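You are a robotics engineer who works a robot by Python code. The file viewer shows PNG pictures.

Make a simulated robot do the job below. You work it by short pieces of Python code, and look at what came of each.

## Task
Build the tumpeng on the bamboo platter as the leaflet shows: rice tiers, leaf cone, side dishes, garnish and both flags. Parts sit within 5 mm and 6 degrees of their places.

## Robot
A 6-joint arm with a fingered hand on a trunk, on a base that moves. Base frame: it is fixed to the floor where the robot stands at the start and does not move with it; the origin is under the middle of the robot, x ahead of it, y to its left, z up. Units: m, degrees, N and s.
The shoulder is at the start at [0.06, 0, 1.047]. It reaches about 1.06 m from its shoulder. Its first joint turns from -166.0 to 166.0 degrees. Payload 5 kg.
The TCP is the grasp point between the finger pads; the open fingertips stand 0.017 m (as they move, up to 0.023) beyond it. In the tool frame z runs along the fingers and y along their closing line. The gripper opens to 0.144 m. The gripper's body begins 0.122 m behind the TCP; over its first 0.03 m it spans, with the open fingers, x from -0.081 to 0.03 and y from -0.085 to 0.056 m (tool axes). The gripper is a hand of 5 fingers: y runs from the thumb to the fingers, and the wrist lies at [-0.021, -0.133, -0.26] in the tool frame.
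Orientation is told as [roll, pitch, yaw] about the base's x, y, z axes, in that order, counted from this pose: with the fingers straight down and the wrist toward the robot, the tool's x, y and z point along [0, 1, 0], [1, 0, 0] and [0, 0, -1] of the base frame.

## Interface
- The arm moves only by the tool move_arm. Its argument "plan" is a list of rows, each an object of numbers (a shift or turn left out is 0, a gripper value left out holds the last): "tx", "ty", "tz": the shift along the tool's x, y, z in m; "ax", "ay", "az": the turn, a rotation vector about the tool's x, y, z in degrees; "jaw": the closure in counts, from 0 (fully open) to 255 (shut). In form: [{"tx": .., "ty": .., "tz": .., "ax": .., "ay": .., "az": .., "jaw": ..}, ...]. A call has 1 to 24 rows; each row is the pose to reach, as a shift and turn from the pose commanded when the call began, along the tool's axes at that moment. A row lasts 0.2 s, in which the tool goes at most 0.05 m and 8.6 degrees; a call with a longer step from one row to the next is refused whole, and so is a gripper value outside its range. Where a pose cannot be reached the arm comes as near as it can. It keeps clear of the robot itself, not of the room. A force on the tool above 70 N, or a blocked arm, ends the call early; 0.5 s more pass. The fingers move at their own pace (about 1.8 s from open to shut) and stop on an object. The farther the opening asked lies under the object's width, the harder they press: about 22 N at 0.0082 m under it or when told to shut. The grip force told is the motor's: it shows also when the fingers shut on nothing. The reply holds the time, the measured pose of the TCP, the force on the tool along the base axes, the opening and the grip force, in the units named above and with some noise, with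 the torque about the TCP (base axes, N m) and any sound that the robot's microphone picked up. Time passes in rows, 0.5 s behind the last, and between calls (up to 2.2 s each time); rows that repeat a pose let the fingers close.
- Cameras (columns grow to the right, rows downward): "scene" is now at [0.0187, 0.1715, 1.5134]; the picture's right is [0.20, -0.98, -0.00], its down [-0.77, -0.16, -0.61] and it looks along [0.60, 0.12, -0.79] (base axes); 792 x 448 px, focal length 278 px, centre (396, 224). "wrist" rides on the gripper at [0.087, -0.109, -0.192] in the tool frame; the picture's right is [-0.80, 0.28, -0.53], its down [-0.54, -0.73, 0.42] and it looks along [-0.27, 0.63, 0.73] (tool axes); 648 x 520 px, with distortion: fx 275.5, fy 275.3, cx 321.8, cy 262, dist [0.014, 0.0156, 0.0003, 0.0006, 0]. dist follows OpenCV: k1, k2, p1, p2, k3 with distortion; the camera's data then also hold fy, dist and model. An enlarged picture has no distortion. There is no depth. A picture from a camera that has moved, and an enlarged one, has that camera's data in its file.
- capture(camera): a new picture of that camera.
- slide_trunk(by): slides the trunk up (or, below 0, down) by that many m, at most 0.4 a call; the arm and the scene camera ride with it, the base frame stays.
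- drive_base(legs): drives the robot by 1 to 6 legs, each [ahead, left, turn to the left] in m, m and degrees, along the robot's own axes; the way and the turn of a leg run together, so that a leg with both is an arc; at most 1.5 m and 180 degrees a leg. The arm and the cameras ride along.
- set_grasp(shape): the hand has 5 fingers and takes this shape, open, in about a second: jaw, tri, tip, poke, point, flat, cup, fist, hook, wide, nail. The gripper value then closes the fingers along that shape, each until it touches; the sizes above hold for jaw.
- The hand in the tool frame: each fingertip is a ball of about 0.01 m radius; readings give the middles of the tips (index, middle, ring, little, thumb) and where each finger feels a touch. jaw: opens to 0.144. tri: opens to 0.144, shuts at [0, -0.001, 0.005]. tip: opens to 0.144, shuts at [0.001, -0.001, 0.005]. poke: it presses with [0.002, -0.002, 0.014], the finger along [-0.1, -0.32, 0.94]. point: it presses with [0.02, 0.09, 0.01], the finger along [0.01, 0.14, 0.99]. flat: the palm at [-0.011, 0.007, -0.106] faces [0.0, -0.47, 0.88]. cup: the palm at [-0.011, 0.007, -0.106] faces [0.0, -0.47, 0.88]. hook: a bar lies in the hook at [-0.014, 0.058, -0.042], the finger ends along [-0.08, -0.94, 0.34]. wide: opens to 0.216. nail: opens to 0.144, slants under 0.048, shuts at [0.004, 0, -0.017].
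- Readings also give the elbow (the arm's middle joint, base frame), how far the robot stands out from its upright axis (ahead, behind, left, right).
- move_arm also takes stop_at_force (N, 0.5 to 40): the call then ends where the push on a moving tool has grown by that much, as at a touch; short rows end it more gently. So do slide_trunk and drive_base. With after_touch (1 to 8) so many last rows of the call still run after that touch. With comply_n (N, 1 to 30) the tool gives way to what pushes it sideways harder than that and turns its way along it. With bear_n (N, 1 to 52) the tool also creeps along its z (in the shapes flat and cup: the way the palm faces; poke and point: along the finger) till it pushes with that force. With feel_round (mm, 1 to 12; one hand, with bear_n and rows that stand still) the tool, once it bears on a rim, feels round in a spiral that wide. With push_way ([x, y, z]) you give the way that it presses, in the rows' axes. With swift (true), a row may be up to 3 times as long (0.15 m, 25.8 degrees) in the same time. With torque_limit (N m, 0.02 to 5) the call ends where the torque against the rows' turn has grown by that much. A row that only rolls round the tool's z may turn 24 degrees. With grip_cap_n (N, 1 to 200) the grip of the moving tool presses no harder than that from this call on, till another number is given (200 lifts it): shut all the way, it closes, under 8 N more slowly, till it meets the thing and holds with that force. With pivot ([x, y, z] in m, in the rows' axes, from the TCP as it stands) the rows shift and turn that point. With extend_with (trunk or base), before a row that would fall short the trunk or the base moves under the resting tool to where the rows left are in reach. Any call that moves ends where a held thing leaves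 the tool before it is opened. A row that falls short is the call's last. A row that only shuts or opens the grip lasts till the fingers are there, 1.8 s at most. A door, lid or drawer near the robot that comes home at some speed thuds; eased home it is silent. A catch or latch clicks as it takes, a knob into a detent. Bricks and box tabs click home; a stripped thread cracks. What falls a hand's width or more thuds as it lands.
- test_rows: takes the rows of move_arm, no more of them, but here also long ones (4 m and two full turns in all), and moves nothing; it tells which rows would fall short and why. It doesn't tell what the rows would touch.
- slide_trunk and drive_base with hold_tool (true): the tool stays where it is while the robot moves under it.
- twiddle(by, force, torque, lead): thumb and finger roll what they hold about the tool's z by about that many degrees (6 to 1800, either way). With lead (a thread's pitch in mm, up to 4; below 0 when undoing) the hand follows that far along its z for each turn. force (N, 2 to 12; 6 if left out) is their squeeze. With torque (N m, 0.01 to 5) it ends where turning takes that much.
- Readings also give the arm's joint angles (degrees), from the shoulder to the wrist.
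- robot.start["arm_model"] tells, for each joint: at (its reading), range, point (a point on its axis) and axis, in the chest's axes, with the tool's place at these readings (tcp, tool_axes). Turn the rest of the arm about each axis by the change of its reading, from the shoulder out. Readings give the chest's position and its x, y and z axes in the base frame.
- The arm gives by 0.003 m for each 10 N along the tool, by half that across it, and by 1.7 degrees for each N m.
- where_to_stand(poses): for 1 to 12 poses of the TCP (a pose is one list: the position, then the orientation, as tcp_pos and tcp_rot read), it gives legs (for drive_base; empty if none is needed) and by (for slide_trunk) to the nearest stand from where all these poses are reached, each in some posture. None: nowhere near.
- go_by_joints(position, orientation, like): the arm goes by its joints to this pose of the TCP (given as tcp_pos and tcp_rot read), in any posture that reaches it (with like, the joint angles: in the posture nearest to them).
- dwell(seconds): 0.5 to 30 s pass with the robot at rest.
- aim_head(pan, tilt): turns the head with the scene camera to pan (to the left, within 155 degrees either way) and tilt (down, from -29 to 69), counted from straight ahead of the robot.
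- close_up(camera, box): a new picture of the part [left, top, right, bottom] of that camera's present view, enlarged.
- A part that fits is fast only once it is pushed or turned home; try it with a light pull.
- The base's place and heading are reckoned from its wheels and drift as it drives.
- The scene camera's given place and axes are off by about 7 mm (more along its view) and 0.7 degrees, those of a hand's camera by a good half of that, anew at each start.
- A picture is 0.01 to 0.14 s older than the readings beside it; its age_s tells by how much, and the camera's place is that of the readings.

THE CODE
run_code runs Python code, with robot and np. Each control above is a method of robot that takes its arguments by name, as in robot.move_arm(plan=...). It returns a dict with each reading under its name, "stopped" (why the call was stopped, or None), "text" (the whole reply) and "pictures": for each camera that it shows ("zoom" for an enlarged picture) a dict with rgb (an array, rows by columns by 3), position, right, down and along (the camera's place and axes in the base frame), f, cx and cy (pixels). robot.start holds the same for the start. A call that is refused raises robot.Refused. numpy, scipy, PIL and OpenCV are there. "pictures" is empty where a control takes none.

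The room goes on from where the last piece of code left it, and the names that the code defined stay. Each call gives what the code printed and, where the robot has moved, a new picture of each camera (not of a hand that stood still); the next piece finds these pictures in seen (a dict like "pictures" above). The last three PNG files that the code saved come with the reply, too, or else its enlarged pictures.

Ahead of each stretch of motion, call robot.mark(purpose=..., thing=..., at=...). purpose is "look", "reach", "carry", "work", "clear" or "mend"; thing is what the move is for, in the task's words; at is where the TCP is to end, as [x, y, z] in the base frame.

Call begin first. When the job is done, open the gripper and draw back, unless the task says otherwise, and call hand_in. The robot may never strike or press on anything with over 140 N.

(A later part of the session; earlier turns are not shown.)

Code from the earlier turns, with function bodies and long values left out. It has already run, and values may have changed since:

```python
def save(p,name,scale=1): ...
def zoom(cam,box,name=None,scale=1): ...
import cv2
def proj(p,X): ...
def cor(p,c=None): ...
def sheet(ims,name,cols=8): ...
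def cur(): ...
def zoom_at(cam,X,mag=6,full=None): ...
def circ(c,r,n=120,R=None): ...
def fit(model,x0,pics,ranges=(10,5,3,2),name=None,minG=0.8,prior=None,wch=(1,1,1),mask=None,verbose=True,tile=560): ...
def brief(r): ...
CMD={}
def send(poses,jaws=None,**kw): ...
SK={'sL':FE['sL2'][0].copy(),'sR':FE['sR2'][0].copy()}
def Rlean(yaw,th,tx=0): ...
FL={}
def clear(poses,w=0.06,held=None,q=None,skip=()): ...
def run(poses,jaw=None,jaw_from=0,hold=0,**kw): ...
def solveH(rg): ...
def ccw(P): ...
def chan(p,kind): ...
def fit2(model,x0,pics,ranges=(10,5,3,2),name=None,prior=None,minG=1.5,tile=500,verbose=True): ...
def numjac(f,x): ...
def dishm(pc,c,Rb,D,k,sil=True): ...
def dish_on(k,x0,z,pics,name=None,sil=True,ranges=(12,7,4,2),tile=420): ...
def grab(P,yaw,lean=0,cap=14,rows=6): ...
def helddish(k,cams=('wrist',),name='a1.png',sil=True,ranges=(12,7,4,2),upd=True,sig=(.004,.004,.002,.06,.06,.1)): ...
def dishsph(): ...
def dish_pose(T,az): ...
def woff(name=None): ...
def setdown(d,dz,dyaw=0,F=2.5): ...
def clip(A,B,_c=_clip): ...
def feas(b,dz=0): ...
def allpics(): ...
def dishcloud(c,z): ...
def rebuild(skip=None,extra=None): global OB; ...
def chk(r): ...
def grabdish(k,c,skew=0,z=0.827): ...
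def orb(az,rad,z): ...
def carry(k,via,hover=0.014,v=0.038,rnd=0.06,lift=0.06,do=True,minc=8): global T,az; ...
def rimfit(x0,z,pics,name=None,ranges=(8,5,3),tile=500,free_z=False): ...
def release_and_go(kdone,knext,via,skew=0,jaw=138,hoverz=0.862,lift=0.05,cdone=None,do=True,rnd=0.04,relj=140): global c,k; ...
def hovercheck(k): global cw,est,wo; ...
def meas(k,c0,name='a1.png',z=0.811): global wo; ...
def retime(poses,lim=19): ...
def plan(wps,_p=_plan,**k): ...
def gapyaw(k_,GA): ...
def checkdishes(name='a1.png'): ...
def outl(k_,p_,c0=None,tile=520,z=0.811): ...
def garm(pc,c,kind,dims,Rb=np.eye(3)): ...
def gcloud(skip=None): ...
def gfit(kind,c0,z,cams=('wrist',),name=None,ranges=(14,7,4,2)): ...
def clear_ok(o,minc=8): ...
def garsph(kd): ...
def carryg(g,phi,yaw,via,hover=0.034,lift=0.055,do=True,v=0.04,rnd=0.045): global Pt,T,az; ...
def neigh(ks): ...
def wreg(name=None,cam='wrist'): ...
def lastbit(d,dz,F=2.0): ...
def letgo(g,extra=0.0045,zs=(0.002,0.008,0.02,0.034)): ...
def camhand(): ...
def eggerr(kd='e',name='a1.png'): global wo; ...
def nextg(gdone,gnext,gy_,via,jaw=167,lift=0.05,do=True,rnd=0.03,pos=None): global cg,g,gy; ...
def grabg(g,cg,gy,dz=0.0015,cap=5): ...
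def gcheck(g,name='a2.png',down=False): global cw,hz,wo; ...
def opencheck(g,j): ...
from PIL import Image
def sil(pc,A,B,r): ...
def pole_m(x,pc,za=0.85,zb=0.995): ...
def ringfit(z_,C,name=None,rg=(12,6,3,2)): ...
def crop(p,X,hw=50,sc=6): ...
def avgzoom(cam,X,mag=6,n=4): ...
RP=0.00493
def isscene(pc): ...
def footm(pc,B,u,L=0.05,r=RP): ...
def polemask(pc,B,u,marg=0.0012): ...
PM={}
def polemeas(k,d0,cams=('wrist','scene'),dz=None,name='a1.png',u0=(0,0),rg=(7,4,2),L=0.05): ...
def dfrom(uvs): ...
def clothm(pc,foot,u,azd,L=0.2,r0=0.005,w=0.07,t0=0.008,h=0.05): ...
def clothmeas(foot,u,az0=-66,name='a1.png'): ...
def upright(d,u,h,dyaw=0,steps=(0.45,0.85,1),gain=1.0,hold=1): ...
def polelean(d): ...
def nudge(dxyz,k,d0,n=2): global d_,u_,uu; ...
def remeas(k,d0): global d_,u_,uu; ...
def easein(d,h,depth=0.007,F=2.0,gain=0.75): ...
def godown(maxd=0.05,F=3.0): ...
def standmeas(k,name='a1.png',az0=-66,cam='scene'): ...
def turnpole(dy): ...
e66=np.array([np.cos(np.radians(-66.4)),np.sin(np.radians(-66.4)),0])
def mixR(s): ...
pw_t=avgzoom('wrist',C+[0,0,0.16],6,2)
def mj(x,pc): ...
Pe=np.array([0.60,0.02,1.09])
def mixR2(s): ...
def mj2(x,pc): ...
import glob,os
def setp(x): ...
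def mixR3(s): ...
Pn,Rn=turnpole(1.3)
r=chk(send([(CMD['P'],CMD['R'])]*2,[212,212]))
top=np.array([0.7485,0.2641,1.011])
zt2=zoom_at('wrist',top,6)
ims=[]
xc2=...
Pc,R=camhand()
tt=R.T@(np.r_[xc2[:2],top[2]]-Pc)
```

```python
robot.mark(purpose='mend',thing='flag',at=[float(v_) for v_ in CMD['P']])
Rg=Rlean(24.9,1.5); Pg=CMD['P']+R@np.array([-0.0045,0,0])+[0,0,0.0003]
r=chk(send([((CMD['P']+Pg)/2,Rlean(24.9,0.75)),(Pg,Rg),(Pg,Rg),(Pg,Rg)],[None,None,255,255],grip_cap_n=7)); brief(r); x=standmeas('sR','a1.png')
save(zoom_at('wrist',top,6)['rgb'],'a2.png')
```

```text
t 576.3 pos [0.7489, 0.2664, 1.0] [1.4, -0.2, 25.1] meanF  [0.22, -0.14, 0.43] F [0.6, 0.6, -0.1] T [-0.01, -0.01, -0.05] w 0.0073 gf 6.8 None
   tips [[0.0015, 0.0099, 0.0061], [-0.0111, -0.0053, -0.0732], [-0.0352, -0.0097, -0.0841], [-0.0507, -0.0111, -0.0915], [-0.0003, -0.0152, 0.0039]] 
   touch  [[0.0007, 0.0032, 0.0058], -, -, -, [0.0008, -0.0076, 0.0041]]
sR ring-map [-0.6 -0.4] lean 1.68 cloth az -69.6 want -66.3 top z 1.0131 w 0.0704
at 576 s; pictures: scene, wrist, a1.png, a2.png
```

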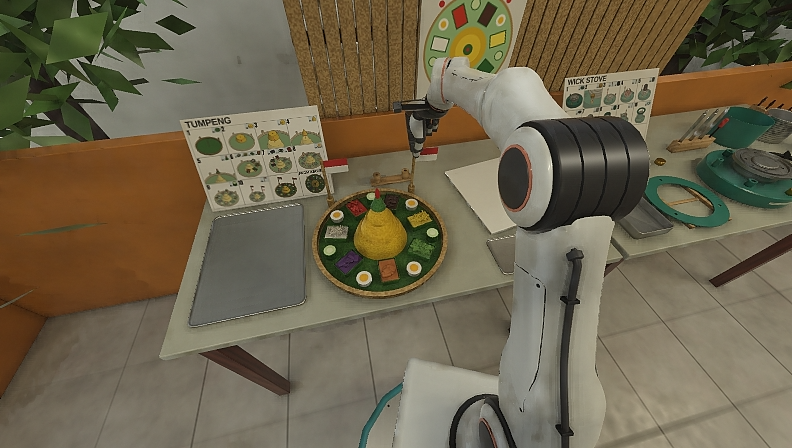

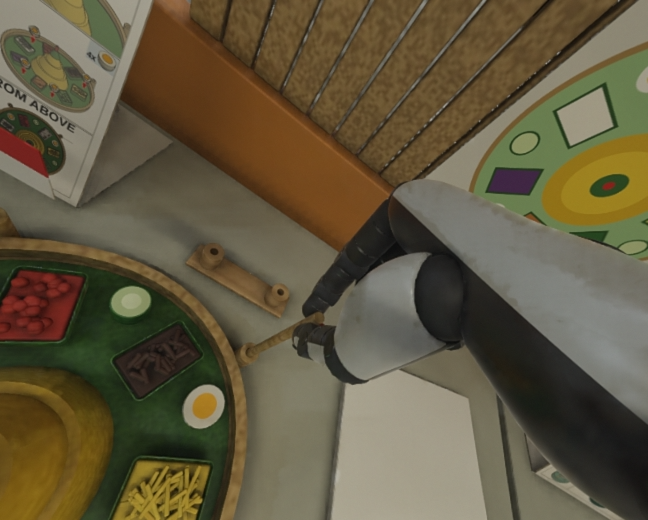

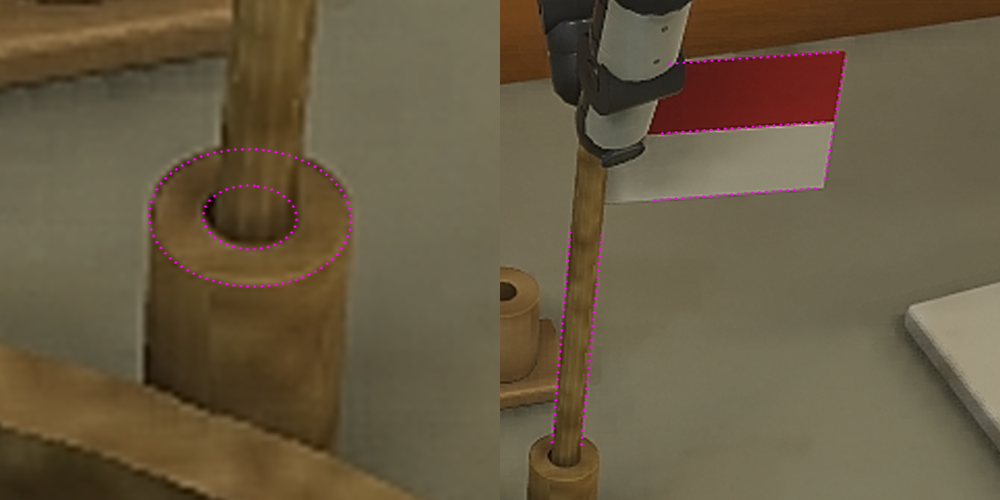

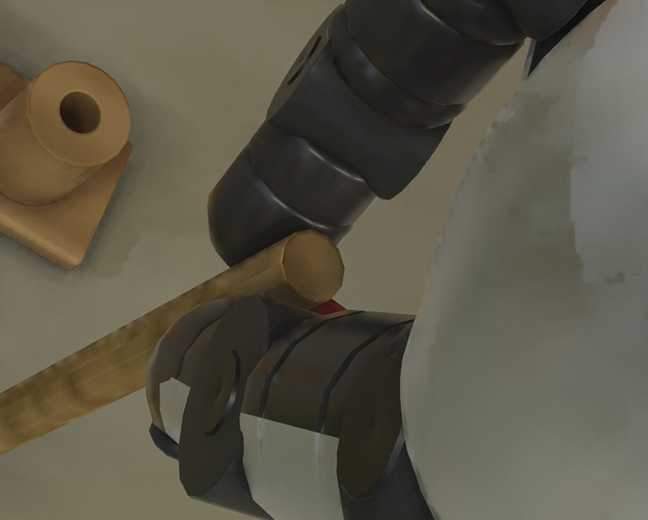

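```python
P0=CMD['P'].copy(); ex=-e66; ey=np.array([0.916,0.4,0])
robot.mark(purpose='work',thing='flag',at=[float(v_) for v_ in P0+ex*0.0083-[0,0,0.002]])
Pb=P0+ex*0.0083-ey*0.001
r=chk(send([(P0+(Pb-P0)*0.35,Rlean(26,0.6)),(P0+(Pb-P0)*0.7,Rlean(27.2,-0.4)),(Pb,Rlean(28.2,-1.2)),(Pb-[0,0,0.0008],Rlean(28.2,-1.2))]+[(Pb-[0,0,0.002],Rlean(28.2,-1.2))]*3)); brief(r); x=standmeas('sR','a1.png')
```

```text
t 577.8 pos [0.744, 0.274, 1.0005] [-1.2, 0.0, 28.4] meanF  [0.01, 0.35, 2.91] F [0.2, -1.4, 2.5] T [0.02, -0.02, 0.02] w 0.0053 gf 6.8 None
   tips [[0.0015, 0.0099, 0.0061], [-0.0116, -0.0037, -0.0829], [-0.0359, -0.0062, -0.0923], [-0.0524, -0.0084, -0.1002], [-0.0003, -0.0152, 0.0039]] 
   touch  [[0.0012, 0.0027, 0.0061], -, -, -, [0.0011, -0.0078, 0.0042]]
sR ring-map [-0.5 -0.4] lean -1.06 cloth az -66.0 want -66.3 top z 1.0119 w 0.0705
at 578 s; pictures: scene, wrist, a1.png
```

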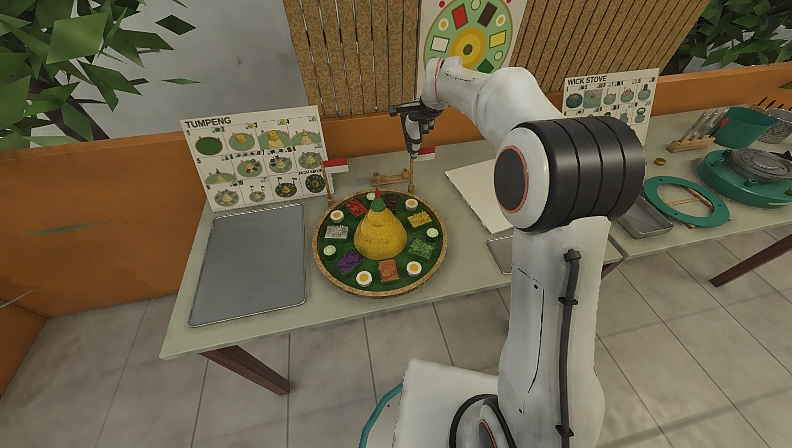

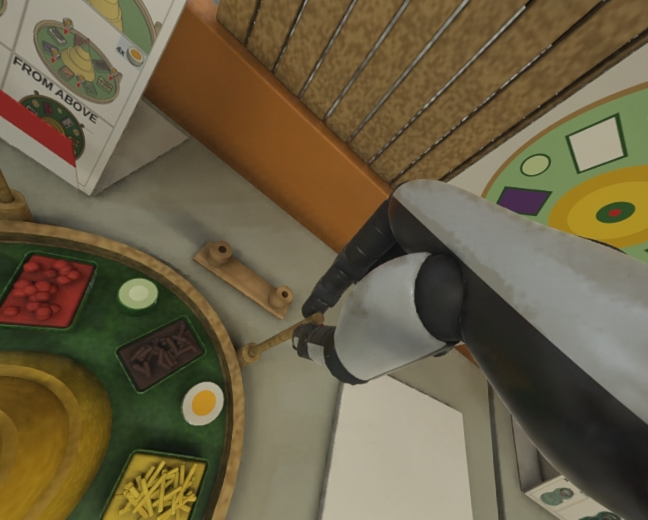

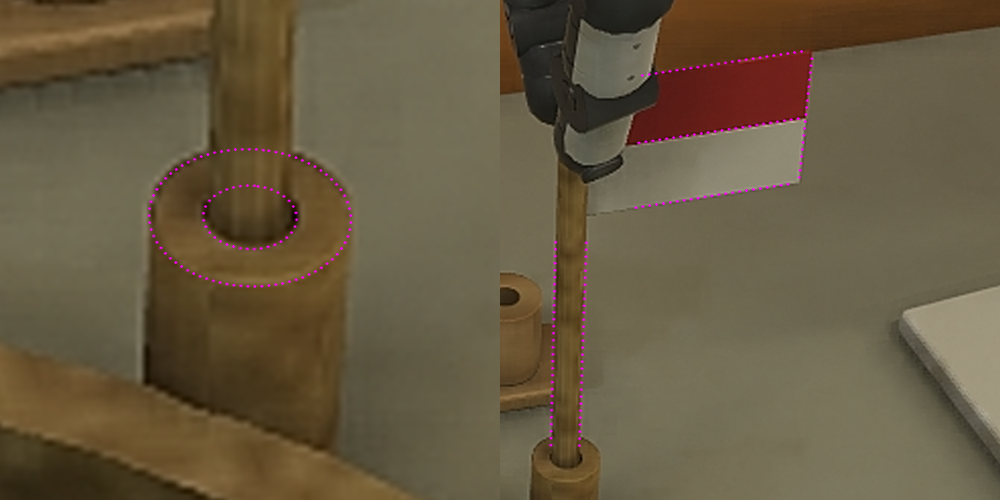

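```python
P0=CMD['P'].copy(); Pb=P0-ex*0.0035
r=chk(send([((P0+Pb)/2,Rlean(28.2,-0.65)),(Pb,Rlean(28.2,-0.1))]))
robot.mark(purpose='clear',thing='flag',at=[0.60,0.02,1.09])
r=chk(send([(CMD['P'],CMD['R'])]*2,[212,212])); brief(r); x=standmeas('sR','a1.png')
```

```text
t 580.4 pos [0.7464, 0.2698, 0.998] [0.0, -0.3, 28.3] meanF  [0.01, -0.03, 0.77] F [-0.7, 0.3, -0.2] T [0.0, -0.01, 0.0] w 0.0249 gf 0.0 None
   tips [[-0.0001, 0.0232, 0.0058], [-0.0122, -0.0059, -0.0695], [-0.0362, -0.01, -0.0805], [-0.0512, -0.0119, -0.0877], [0.0002, -0.024, 0.004]] 
   touch None
sR ring-map [-0.5 -0.4] lean 1.05 cloth az -65.9 want -66.3 top z 1.0138 w 0.0697
at 580 s; pictures: scene, wrist, a1.png
```

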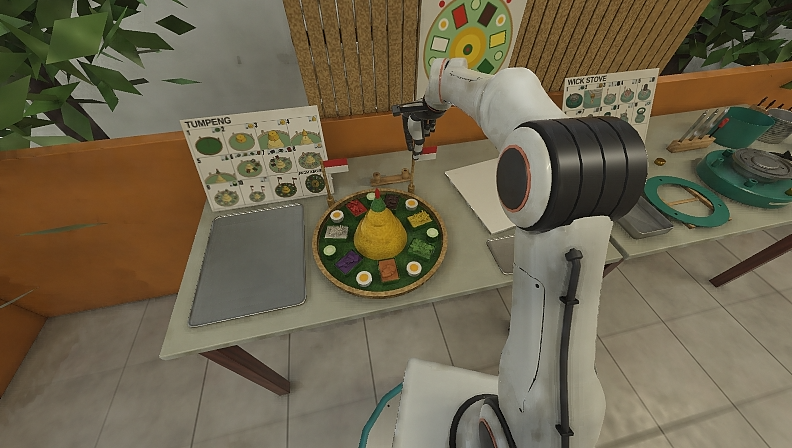

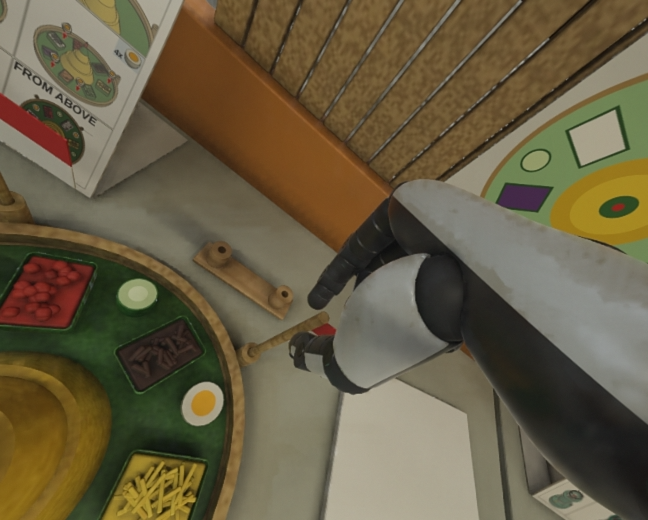

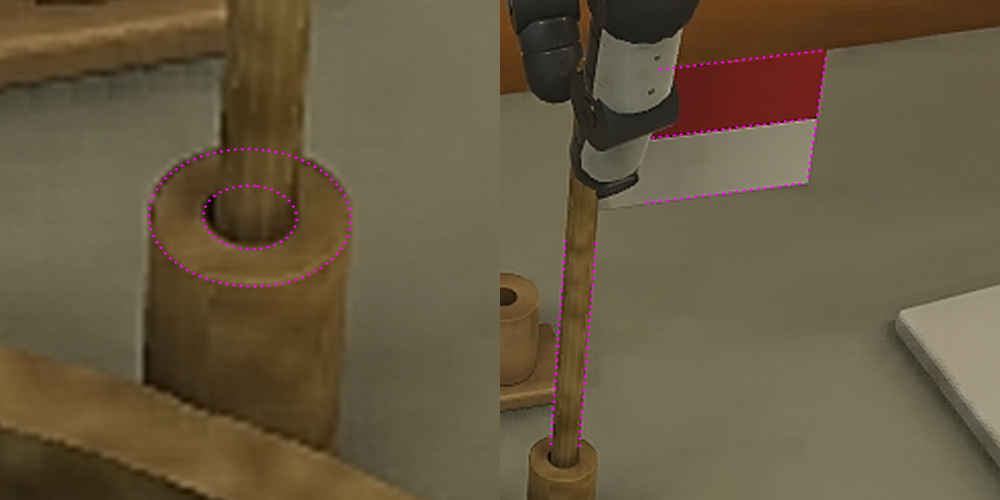

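```python
FL['top2']=np.array([0.749,0.267,1.012]); rebuild(extra=gcloud()); P0=CMD['P'].copy(); Ra=CMD['R'].copy(); Pu=P0+[0,0,0.068]
ps_=[(P0+[0,0,z_],Ra) for z_ in (0.008,0.03,0.058)]+[(Pu+(Pe-Pu)*s+[0,0,0.004*np.sin(np.pi*s)],mixR2(s)) for s in (0.06,0.19,0.34,0.49,0.64,0.78,0.9,0.97,1)]
o,q=clear(ps_,w=0.027); o2=clear(ps_[4:],w=0.144)[0]; print(o,o2)
if o['ik']<0.5 and clear_ok(o2) and o['flag2']>3:
    r=chk(run(ps_,jaw=0,jaw_from=4,hold=0,grip_cap_n=200)); brief(r)
    C=SK['sR']; ims=[]
    pw_r=avgzoom('wrist',C+[0,0,0.08],3,2); ps_r=avgzoom('scene',C+[0,0,0.085],5,2); CCk={}
    for cm,p_ in (('wrist',pw_r),('scene',ps_r)):
        mk=polemask(cor(p_),C,[0,0,1]); CCk[cm]=np.r_[fit(lambda x,pc:[(proj(pc,circ([x[0],x[1],C[2]],r_,60)),True) for r_ in (0.00552,0.01193)],C[:2],[p_],ranges=(6,4,2),mask=mk,verbose=False,name=ims,tile=400),C[2]]
    x=fit(mj2,[0.012,-0.014,0.162,-66],[pw_r,ps_r],ranges=(8,4,2),name=ims,tile=400); sheet(ims,'a2.png',4)
    print(CCk,'lean',np.degrees(x[:2]),'above mouth',x[2],'az',x[3])
    x=standmeas('sL','f1.png')
    save(zoom('scene',[295,120,465,305])['rgb'],'a1.png')
```

```text
{'n': 12, 'ik': 0.0, 'dq': 7, 'm5': 44, 'tump': 163, 'rim': 142, 'flag1': 191, 'flag2': 8, 'leaflet': 280, 'dishes': 157, 'garnish': 157} {'n': 8, 'ik': 0.0, 'dq': 9, 'm5': 48, 'tump': 172, 'rim': 211, 'flag1': 237, 'flag2': 57, 'leaflet': 332, 'dishes': 214, 'garnish': 227}
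t 583.9 pos [0.6033, 0.0196, 1.0893] [0.0, -0.1, 10.3] meanF None F [-0.1, 0.0, 0.0] T [0.04, 0.02, -0.02] w 0.1375 gf 0.1 None
   tips [[0.0007, 0.0812, 0.0037], [-0.0127, -0.0057, -0.066], [-0.0354, -0.0103, -0.0788], [-0.0512, -0.0119, -0.0877], [0.0005, -0.0836, 0.0031]] 
   touch None
[  0.0032  -0.0144   0.164  -66.269 ] n 392 inl 0.92
{'wrist': array([0.7479, 0.2691, 0.8501]), 'scene': array([0.7462, 0.2691, 0.8501])} lean [ 0.1832 -0.8242] above mouth 0.16397712449011612 az -66.26904288272344
sL ring-map [-0.4 -0.3] lean 0.84 cloth az -66.4 want -66.3 top z 1.0103 w 0.07
at 590 s; pictures: scene, wrist, a2.png, f1.png, a1.png
```

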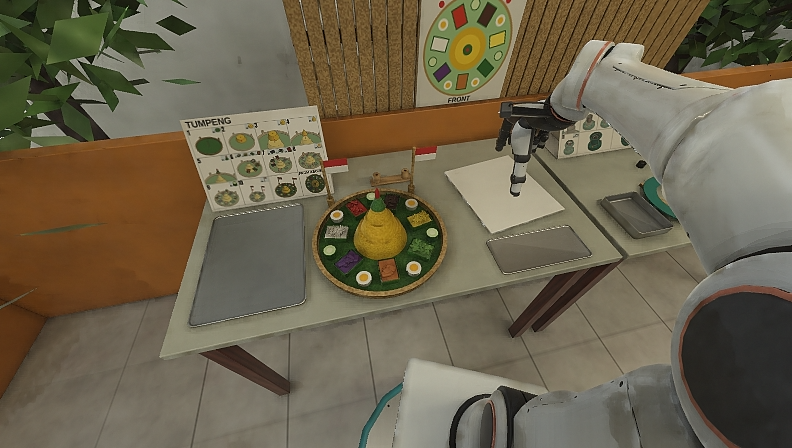

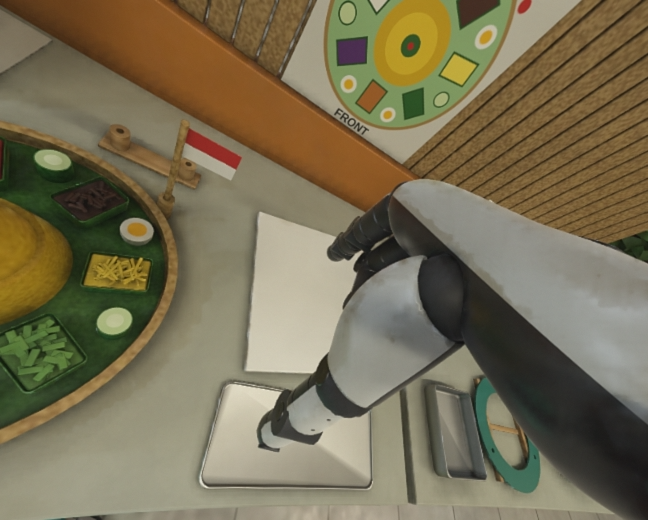

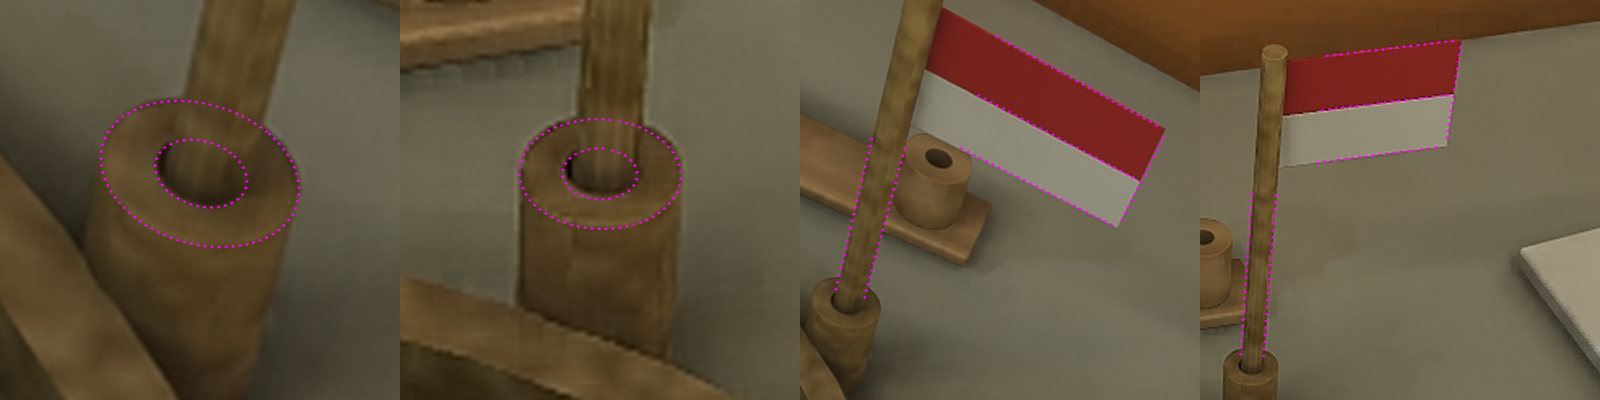

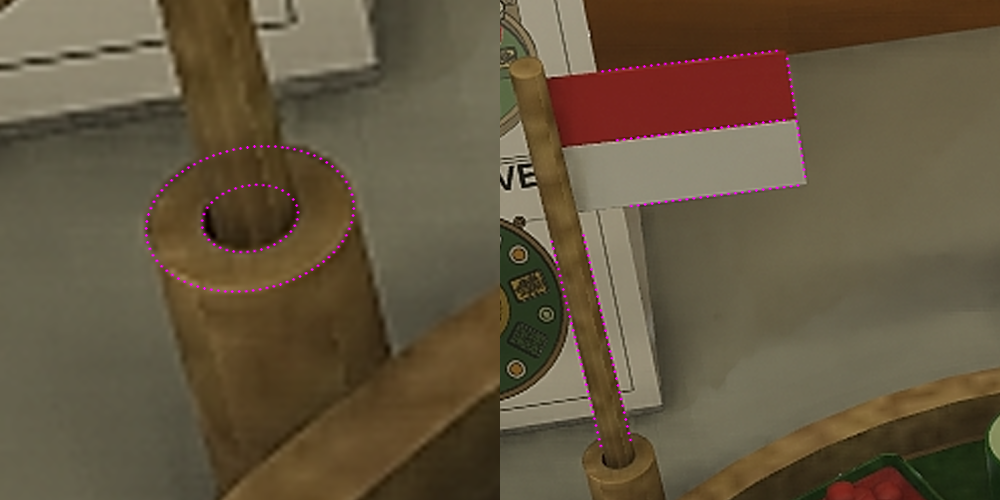

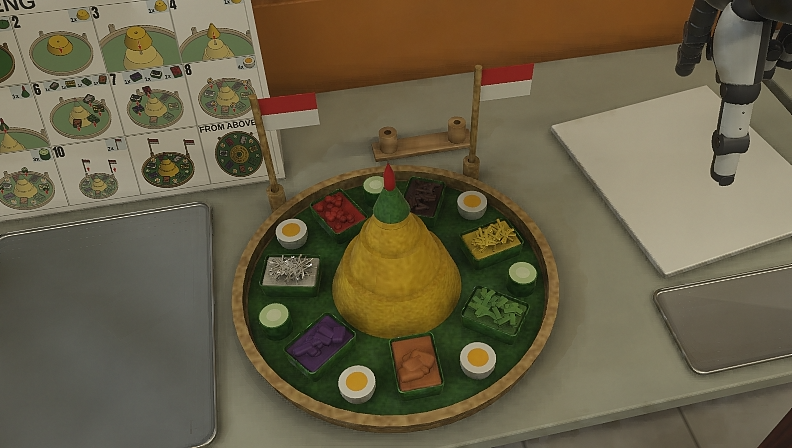

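```python
fs=sorted(glob.glob('pics/*_wrist.png'),key=lambda f:int(os.path.basename(f).split('_')[0])); fs=[f for f in fs if int(os.path.basename(f).split('_')[0])>1730]; print(fs)
ims=[]
for f in fs:
    im=np.array(Image.open(f).convert('RGB'))[60:300,0:200].copy(); cv2.putText(im,os.path.basename(f)[:4],(100,20),0,0.6,(0,255,255),2); ims.append(im)
sheet(ims[-48:],'a1.png',8)
```

```text
['pics/1731_wrist.png', 'pics/1732_wrist.png', 'pics/1734_wrist.png', 'pics/1736_wrist.png', 'pics/1737_wrist.png', 'pics/1739_wrist.png', 'pics/1741_wrist.png', 'pics/1743_wrist.png', 'pics/1746_wrist.png', 'pics/1748_wrist.png', 'pics/1752_wrist.png', 'pics/1754_wrist.png', 'pics/1764_wrist.png', 'pics/1772_wrist.png', 'pics/1773_wrist.png', 'pics/1781_wrist.png', 'pics/1789_wrist.png', 'pics/1793_wrist.png', 'pics/1795_wrist.png', 'pics/1803_wrist.png', 'pics/1811_wrist.png', 'pics/1812_wrist.png', 'pics/1815_wrist.png', 'pics/1828_wrist.png', 'pics/1836_wrist.png', 'pics/1837_wrist.png', 'pics/1840_wrist.png', 'pics/1846_wrist.png', 'pics/1849_wrist.png', 'pics/1884_wrist.png', 'pics/1892_wrist.png', 'pics/1894_wrist.png', 'pics/1895_wrist.png', 'pics/1897_wrist.png', 'pics/1899_wrist.png', 'pics/1900_wrist.png', 'pics/1909_wrist.png', 'pics/1915_wrist.png', 'pics/1916_wrist.png', 'pics/1918_wrist.png', 'pics/1923_wrist.png', 'pics/1925_wrist.png', 'pics/1930_wrist.png', 'pics/1936_wrist.png', 'pics/1938_wrist.png', 'pics/1948_wrist.png']
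at 590 s; pictures: a1.png
```

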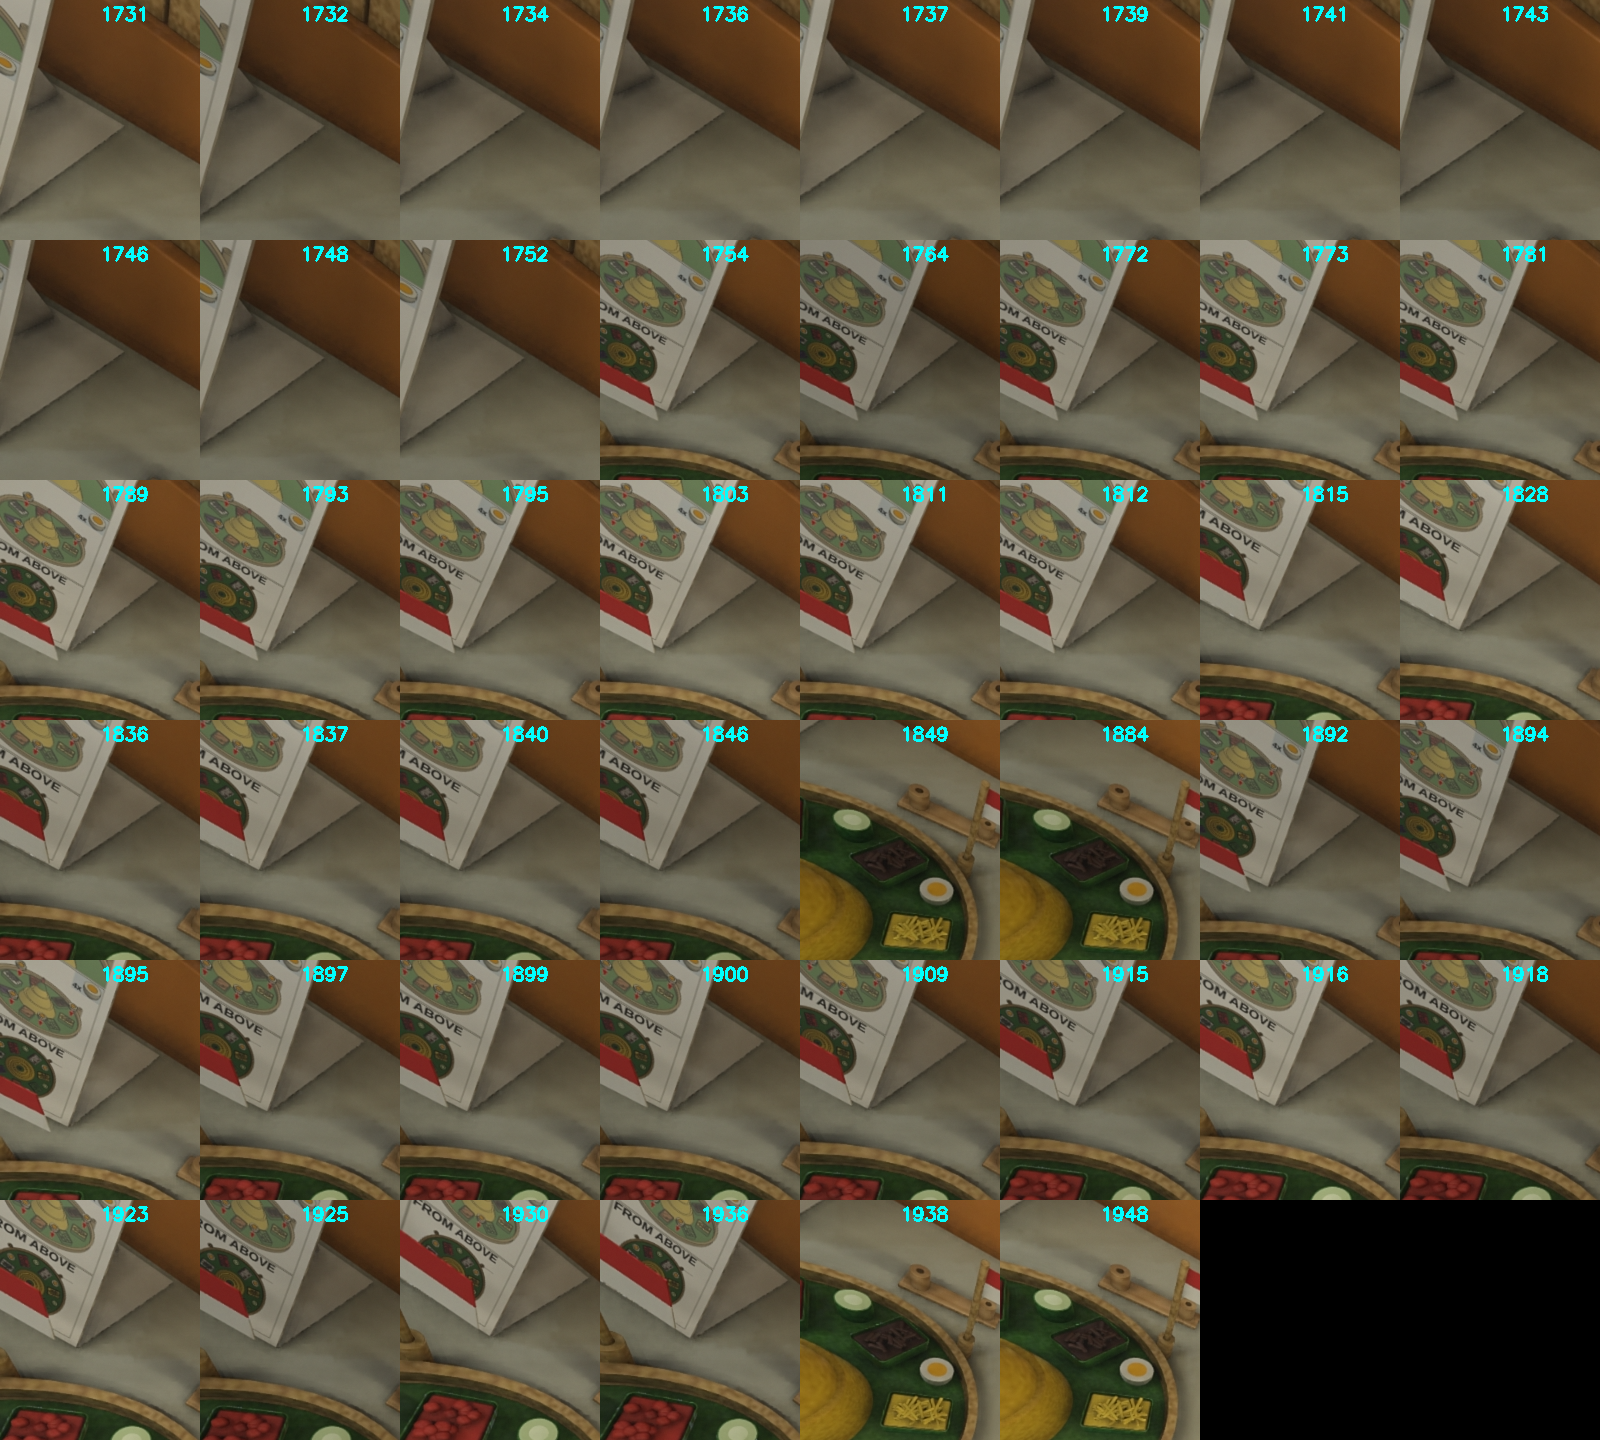

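```python
K=np.array([[275.5,0,321.8-0.5],[0,275.3,262-0.5],[0,0,1]]); Dd=np.array([0.014,0.0156,0.0003,0.0006,0.])
def virt(fn,pose,box,m=5):
    im=np.array(Image.open(fn).convert('RGB')); f=275.5*m; cx=(321.8-box[0])*m; cy=(262-box[1])*m
    K2=np.array([[f,0,cx-0.5],[0,f,cy-0.5],[0,0,1]]); sz=(int((box[2]-box[0])*m),int((box[3]-box[1])*m))
    m1,m2=cv2.initUndistortRectifyMap(K,Dd,None,K2,sz,cv2.CV_32FC1)
    q={k_:pose[k_] for k_ in('position','right','down','along')}; q.update(f=f,cx=cx,cy=cy,rgb=cv2.remap(im,m1,m2,cv2.INTER_CUBIC)); return q
def cor2(p): return cor(p)
C=SK['sL']; ps_l=avgzoom('scene',C+[0,0,0.085],5,2); mk=polemask(cor(ps_l),C,[0,0,1])
cs=np.r_[fit(lambda x,pc:[(proj(pc,circ([x[0],x[1],C[2]],r_,60)),True) for r_ in (0.00552,0.01193)],C[:2],[ps_l],ranges=(4,2),mask=mk,verbose=False),C[2]]
ims=[]
for fn,pose in (('pics/1812_wrist.png',PM['pics'][0]),('pics/1846_wrist.png',pw_t),('pics/1918_wrist.png',zt2)):
    try:
        pr=virt(fn,pose,[190,310,290,400]); mk=polemask(cor(pr),SK['sR'],[0,0,1])
        cr=fit(lambda x,pc:[(proj(pc,circ([x[0],x[1],0.8501],r_,60)),True) for r_ in (0.00552,0.01193)],SK['sR'][:2]+[0.001,0.0005],[pr],ranges=(8,5,3),mask=mk,verbose=False,minG=0.3)
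        offw=np.r_[cr-SK['sR'][:2],0]; pv=virt(fn,pose,[10,100,110,250])
        def mj3(x,pc):
            c=cs if isscene(pc) else C+offw; u=np.array([x[0],x[1],1.]); u/=np.linalg.norm(u); mouth=c+[0.0002,-0.0004,0]; foot=mouth+u*(x[2]-0.2)
            if isscene(pc): return sil(pc,mouth+u*0.005,mouth+u*0.095,RP)+clothm(pc,foot,u,x[3])
            m_=clothm(pc,foot,u,x[3],r0=0.043,w=0.032); return [m_[0],m_[1],m_[3]]
        x=fit(mj3,[0.003,-0.013,0.161,-66.4],[pv,ps_l],ranges=(14,8,5,3),name=ims,tile=400,minG=0.4,verbose=False)
        print(fn,offw.round(4),'lean',np.degrees(x[:2]).round(2),'above mouth',x[2].round(4),'az',x[3].round(1))
    except Exception as ex: print(fn,repr(ex))
sheet(ims,'a1.png',4)
```

```text
pics/1812_wrist.png [0.0007 0.0013 0.    ] lean [ 0.29 -0.8 ] above mouth 0.1642 az -68.0
pics/1846_wrist.png [0.001  0.0004 0.    ] lean [ 1.11 -0.57] above mouth 0.1633 az -69.1
pics/1918_wrist.png [0.0004 0.     0.    ] lean [ 0.51 -0.71] above mouth 0.1637 az -67.8
at 593 s; pictures: a1.png
```

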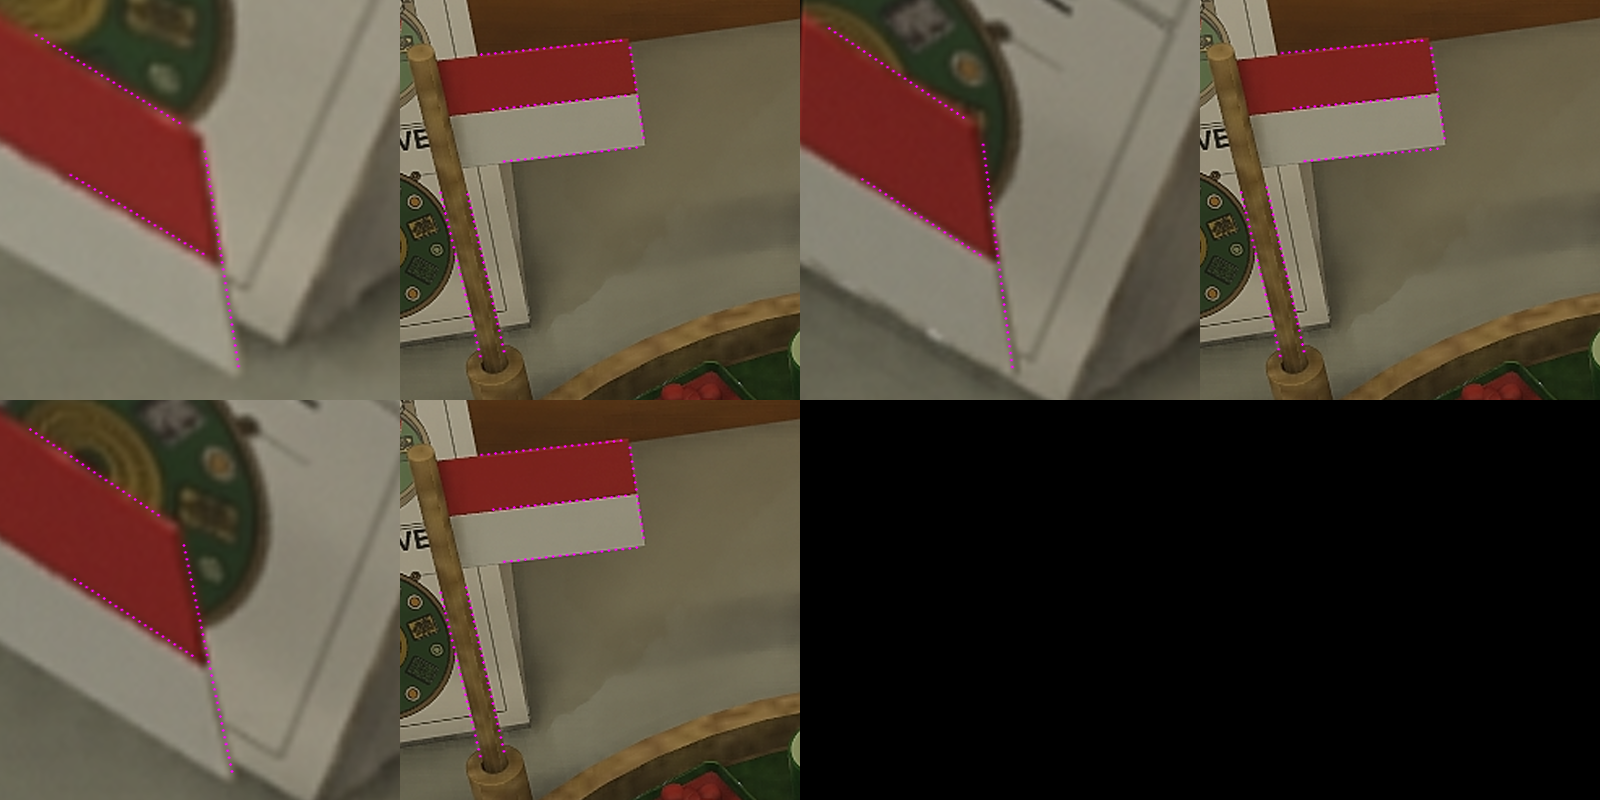

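Request:
hand_in()

```text
Handed in.
```

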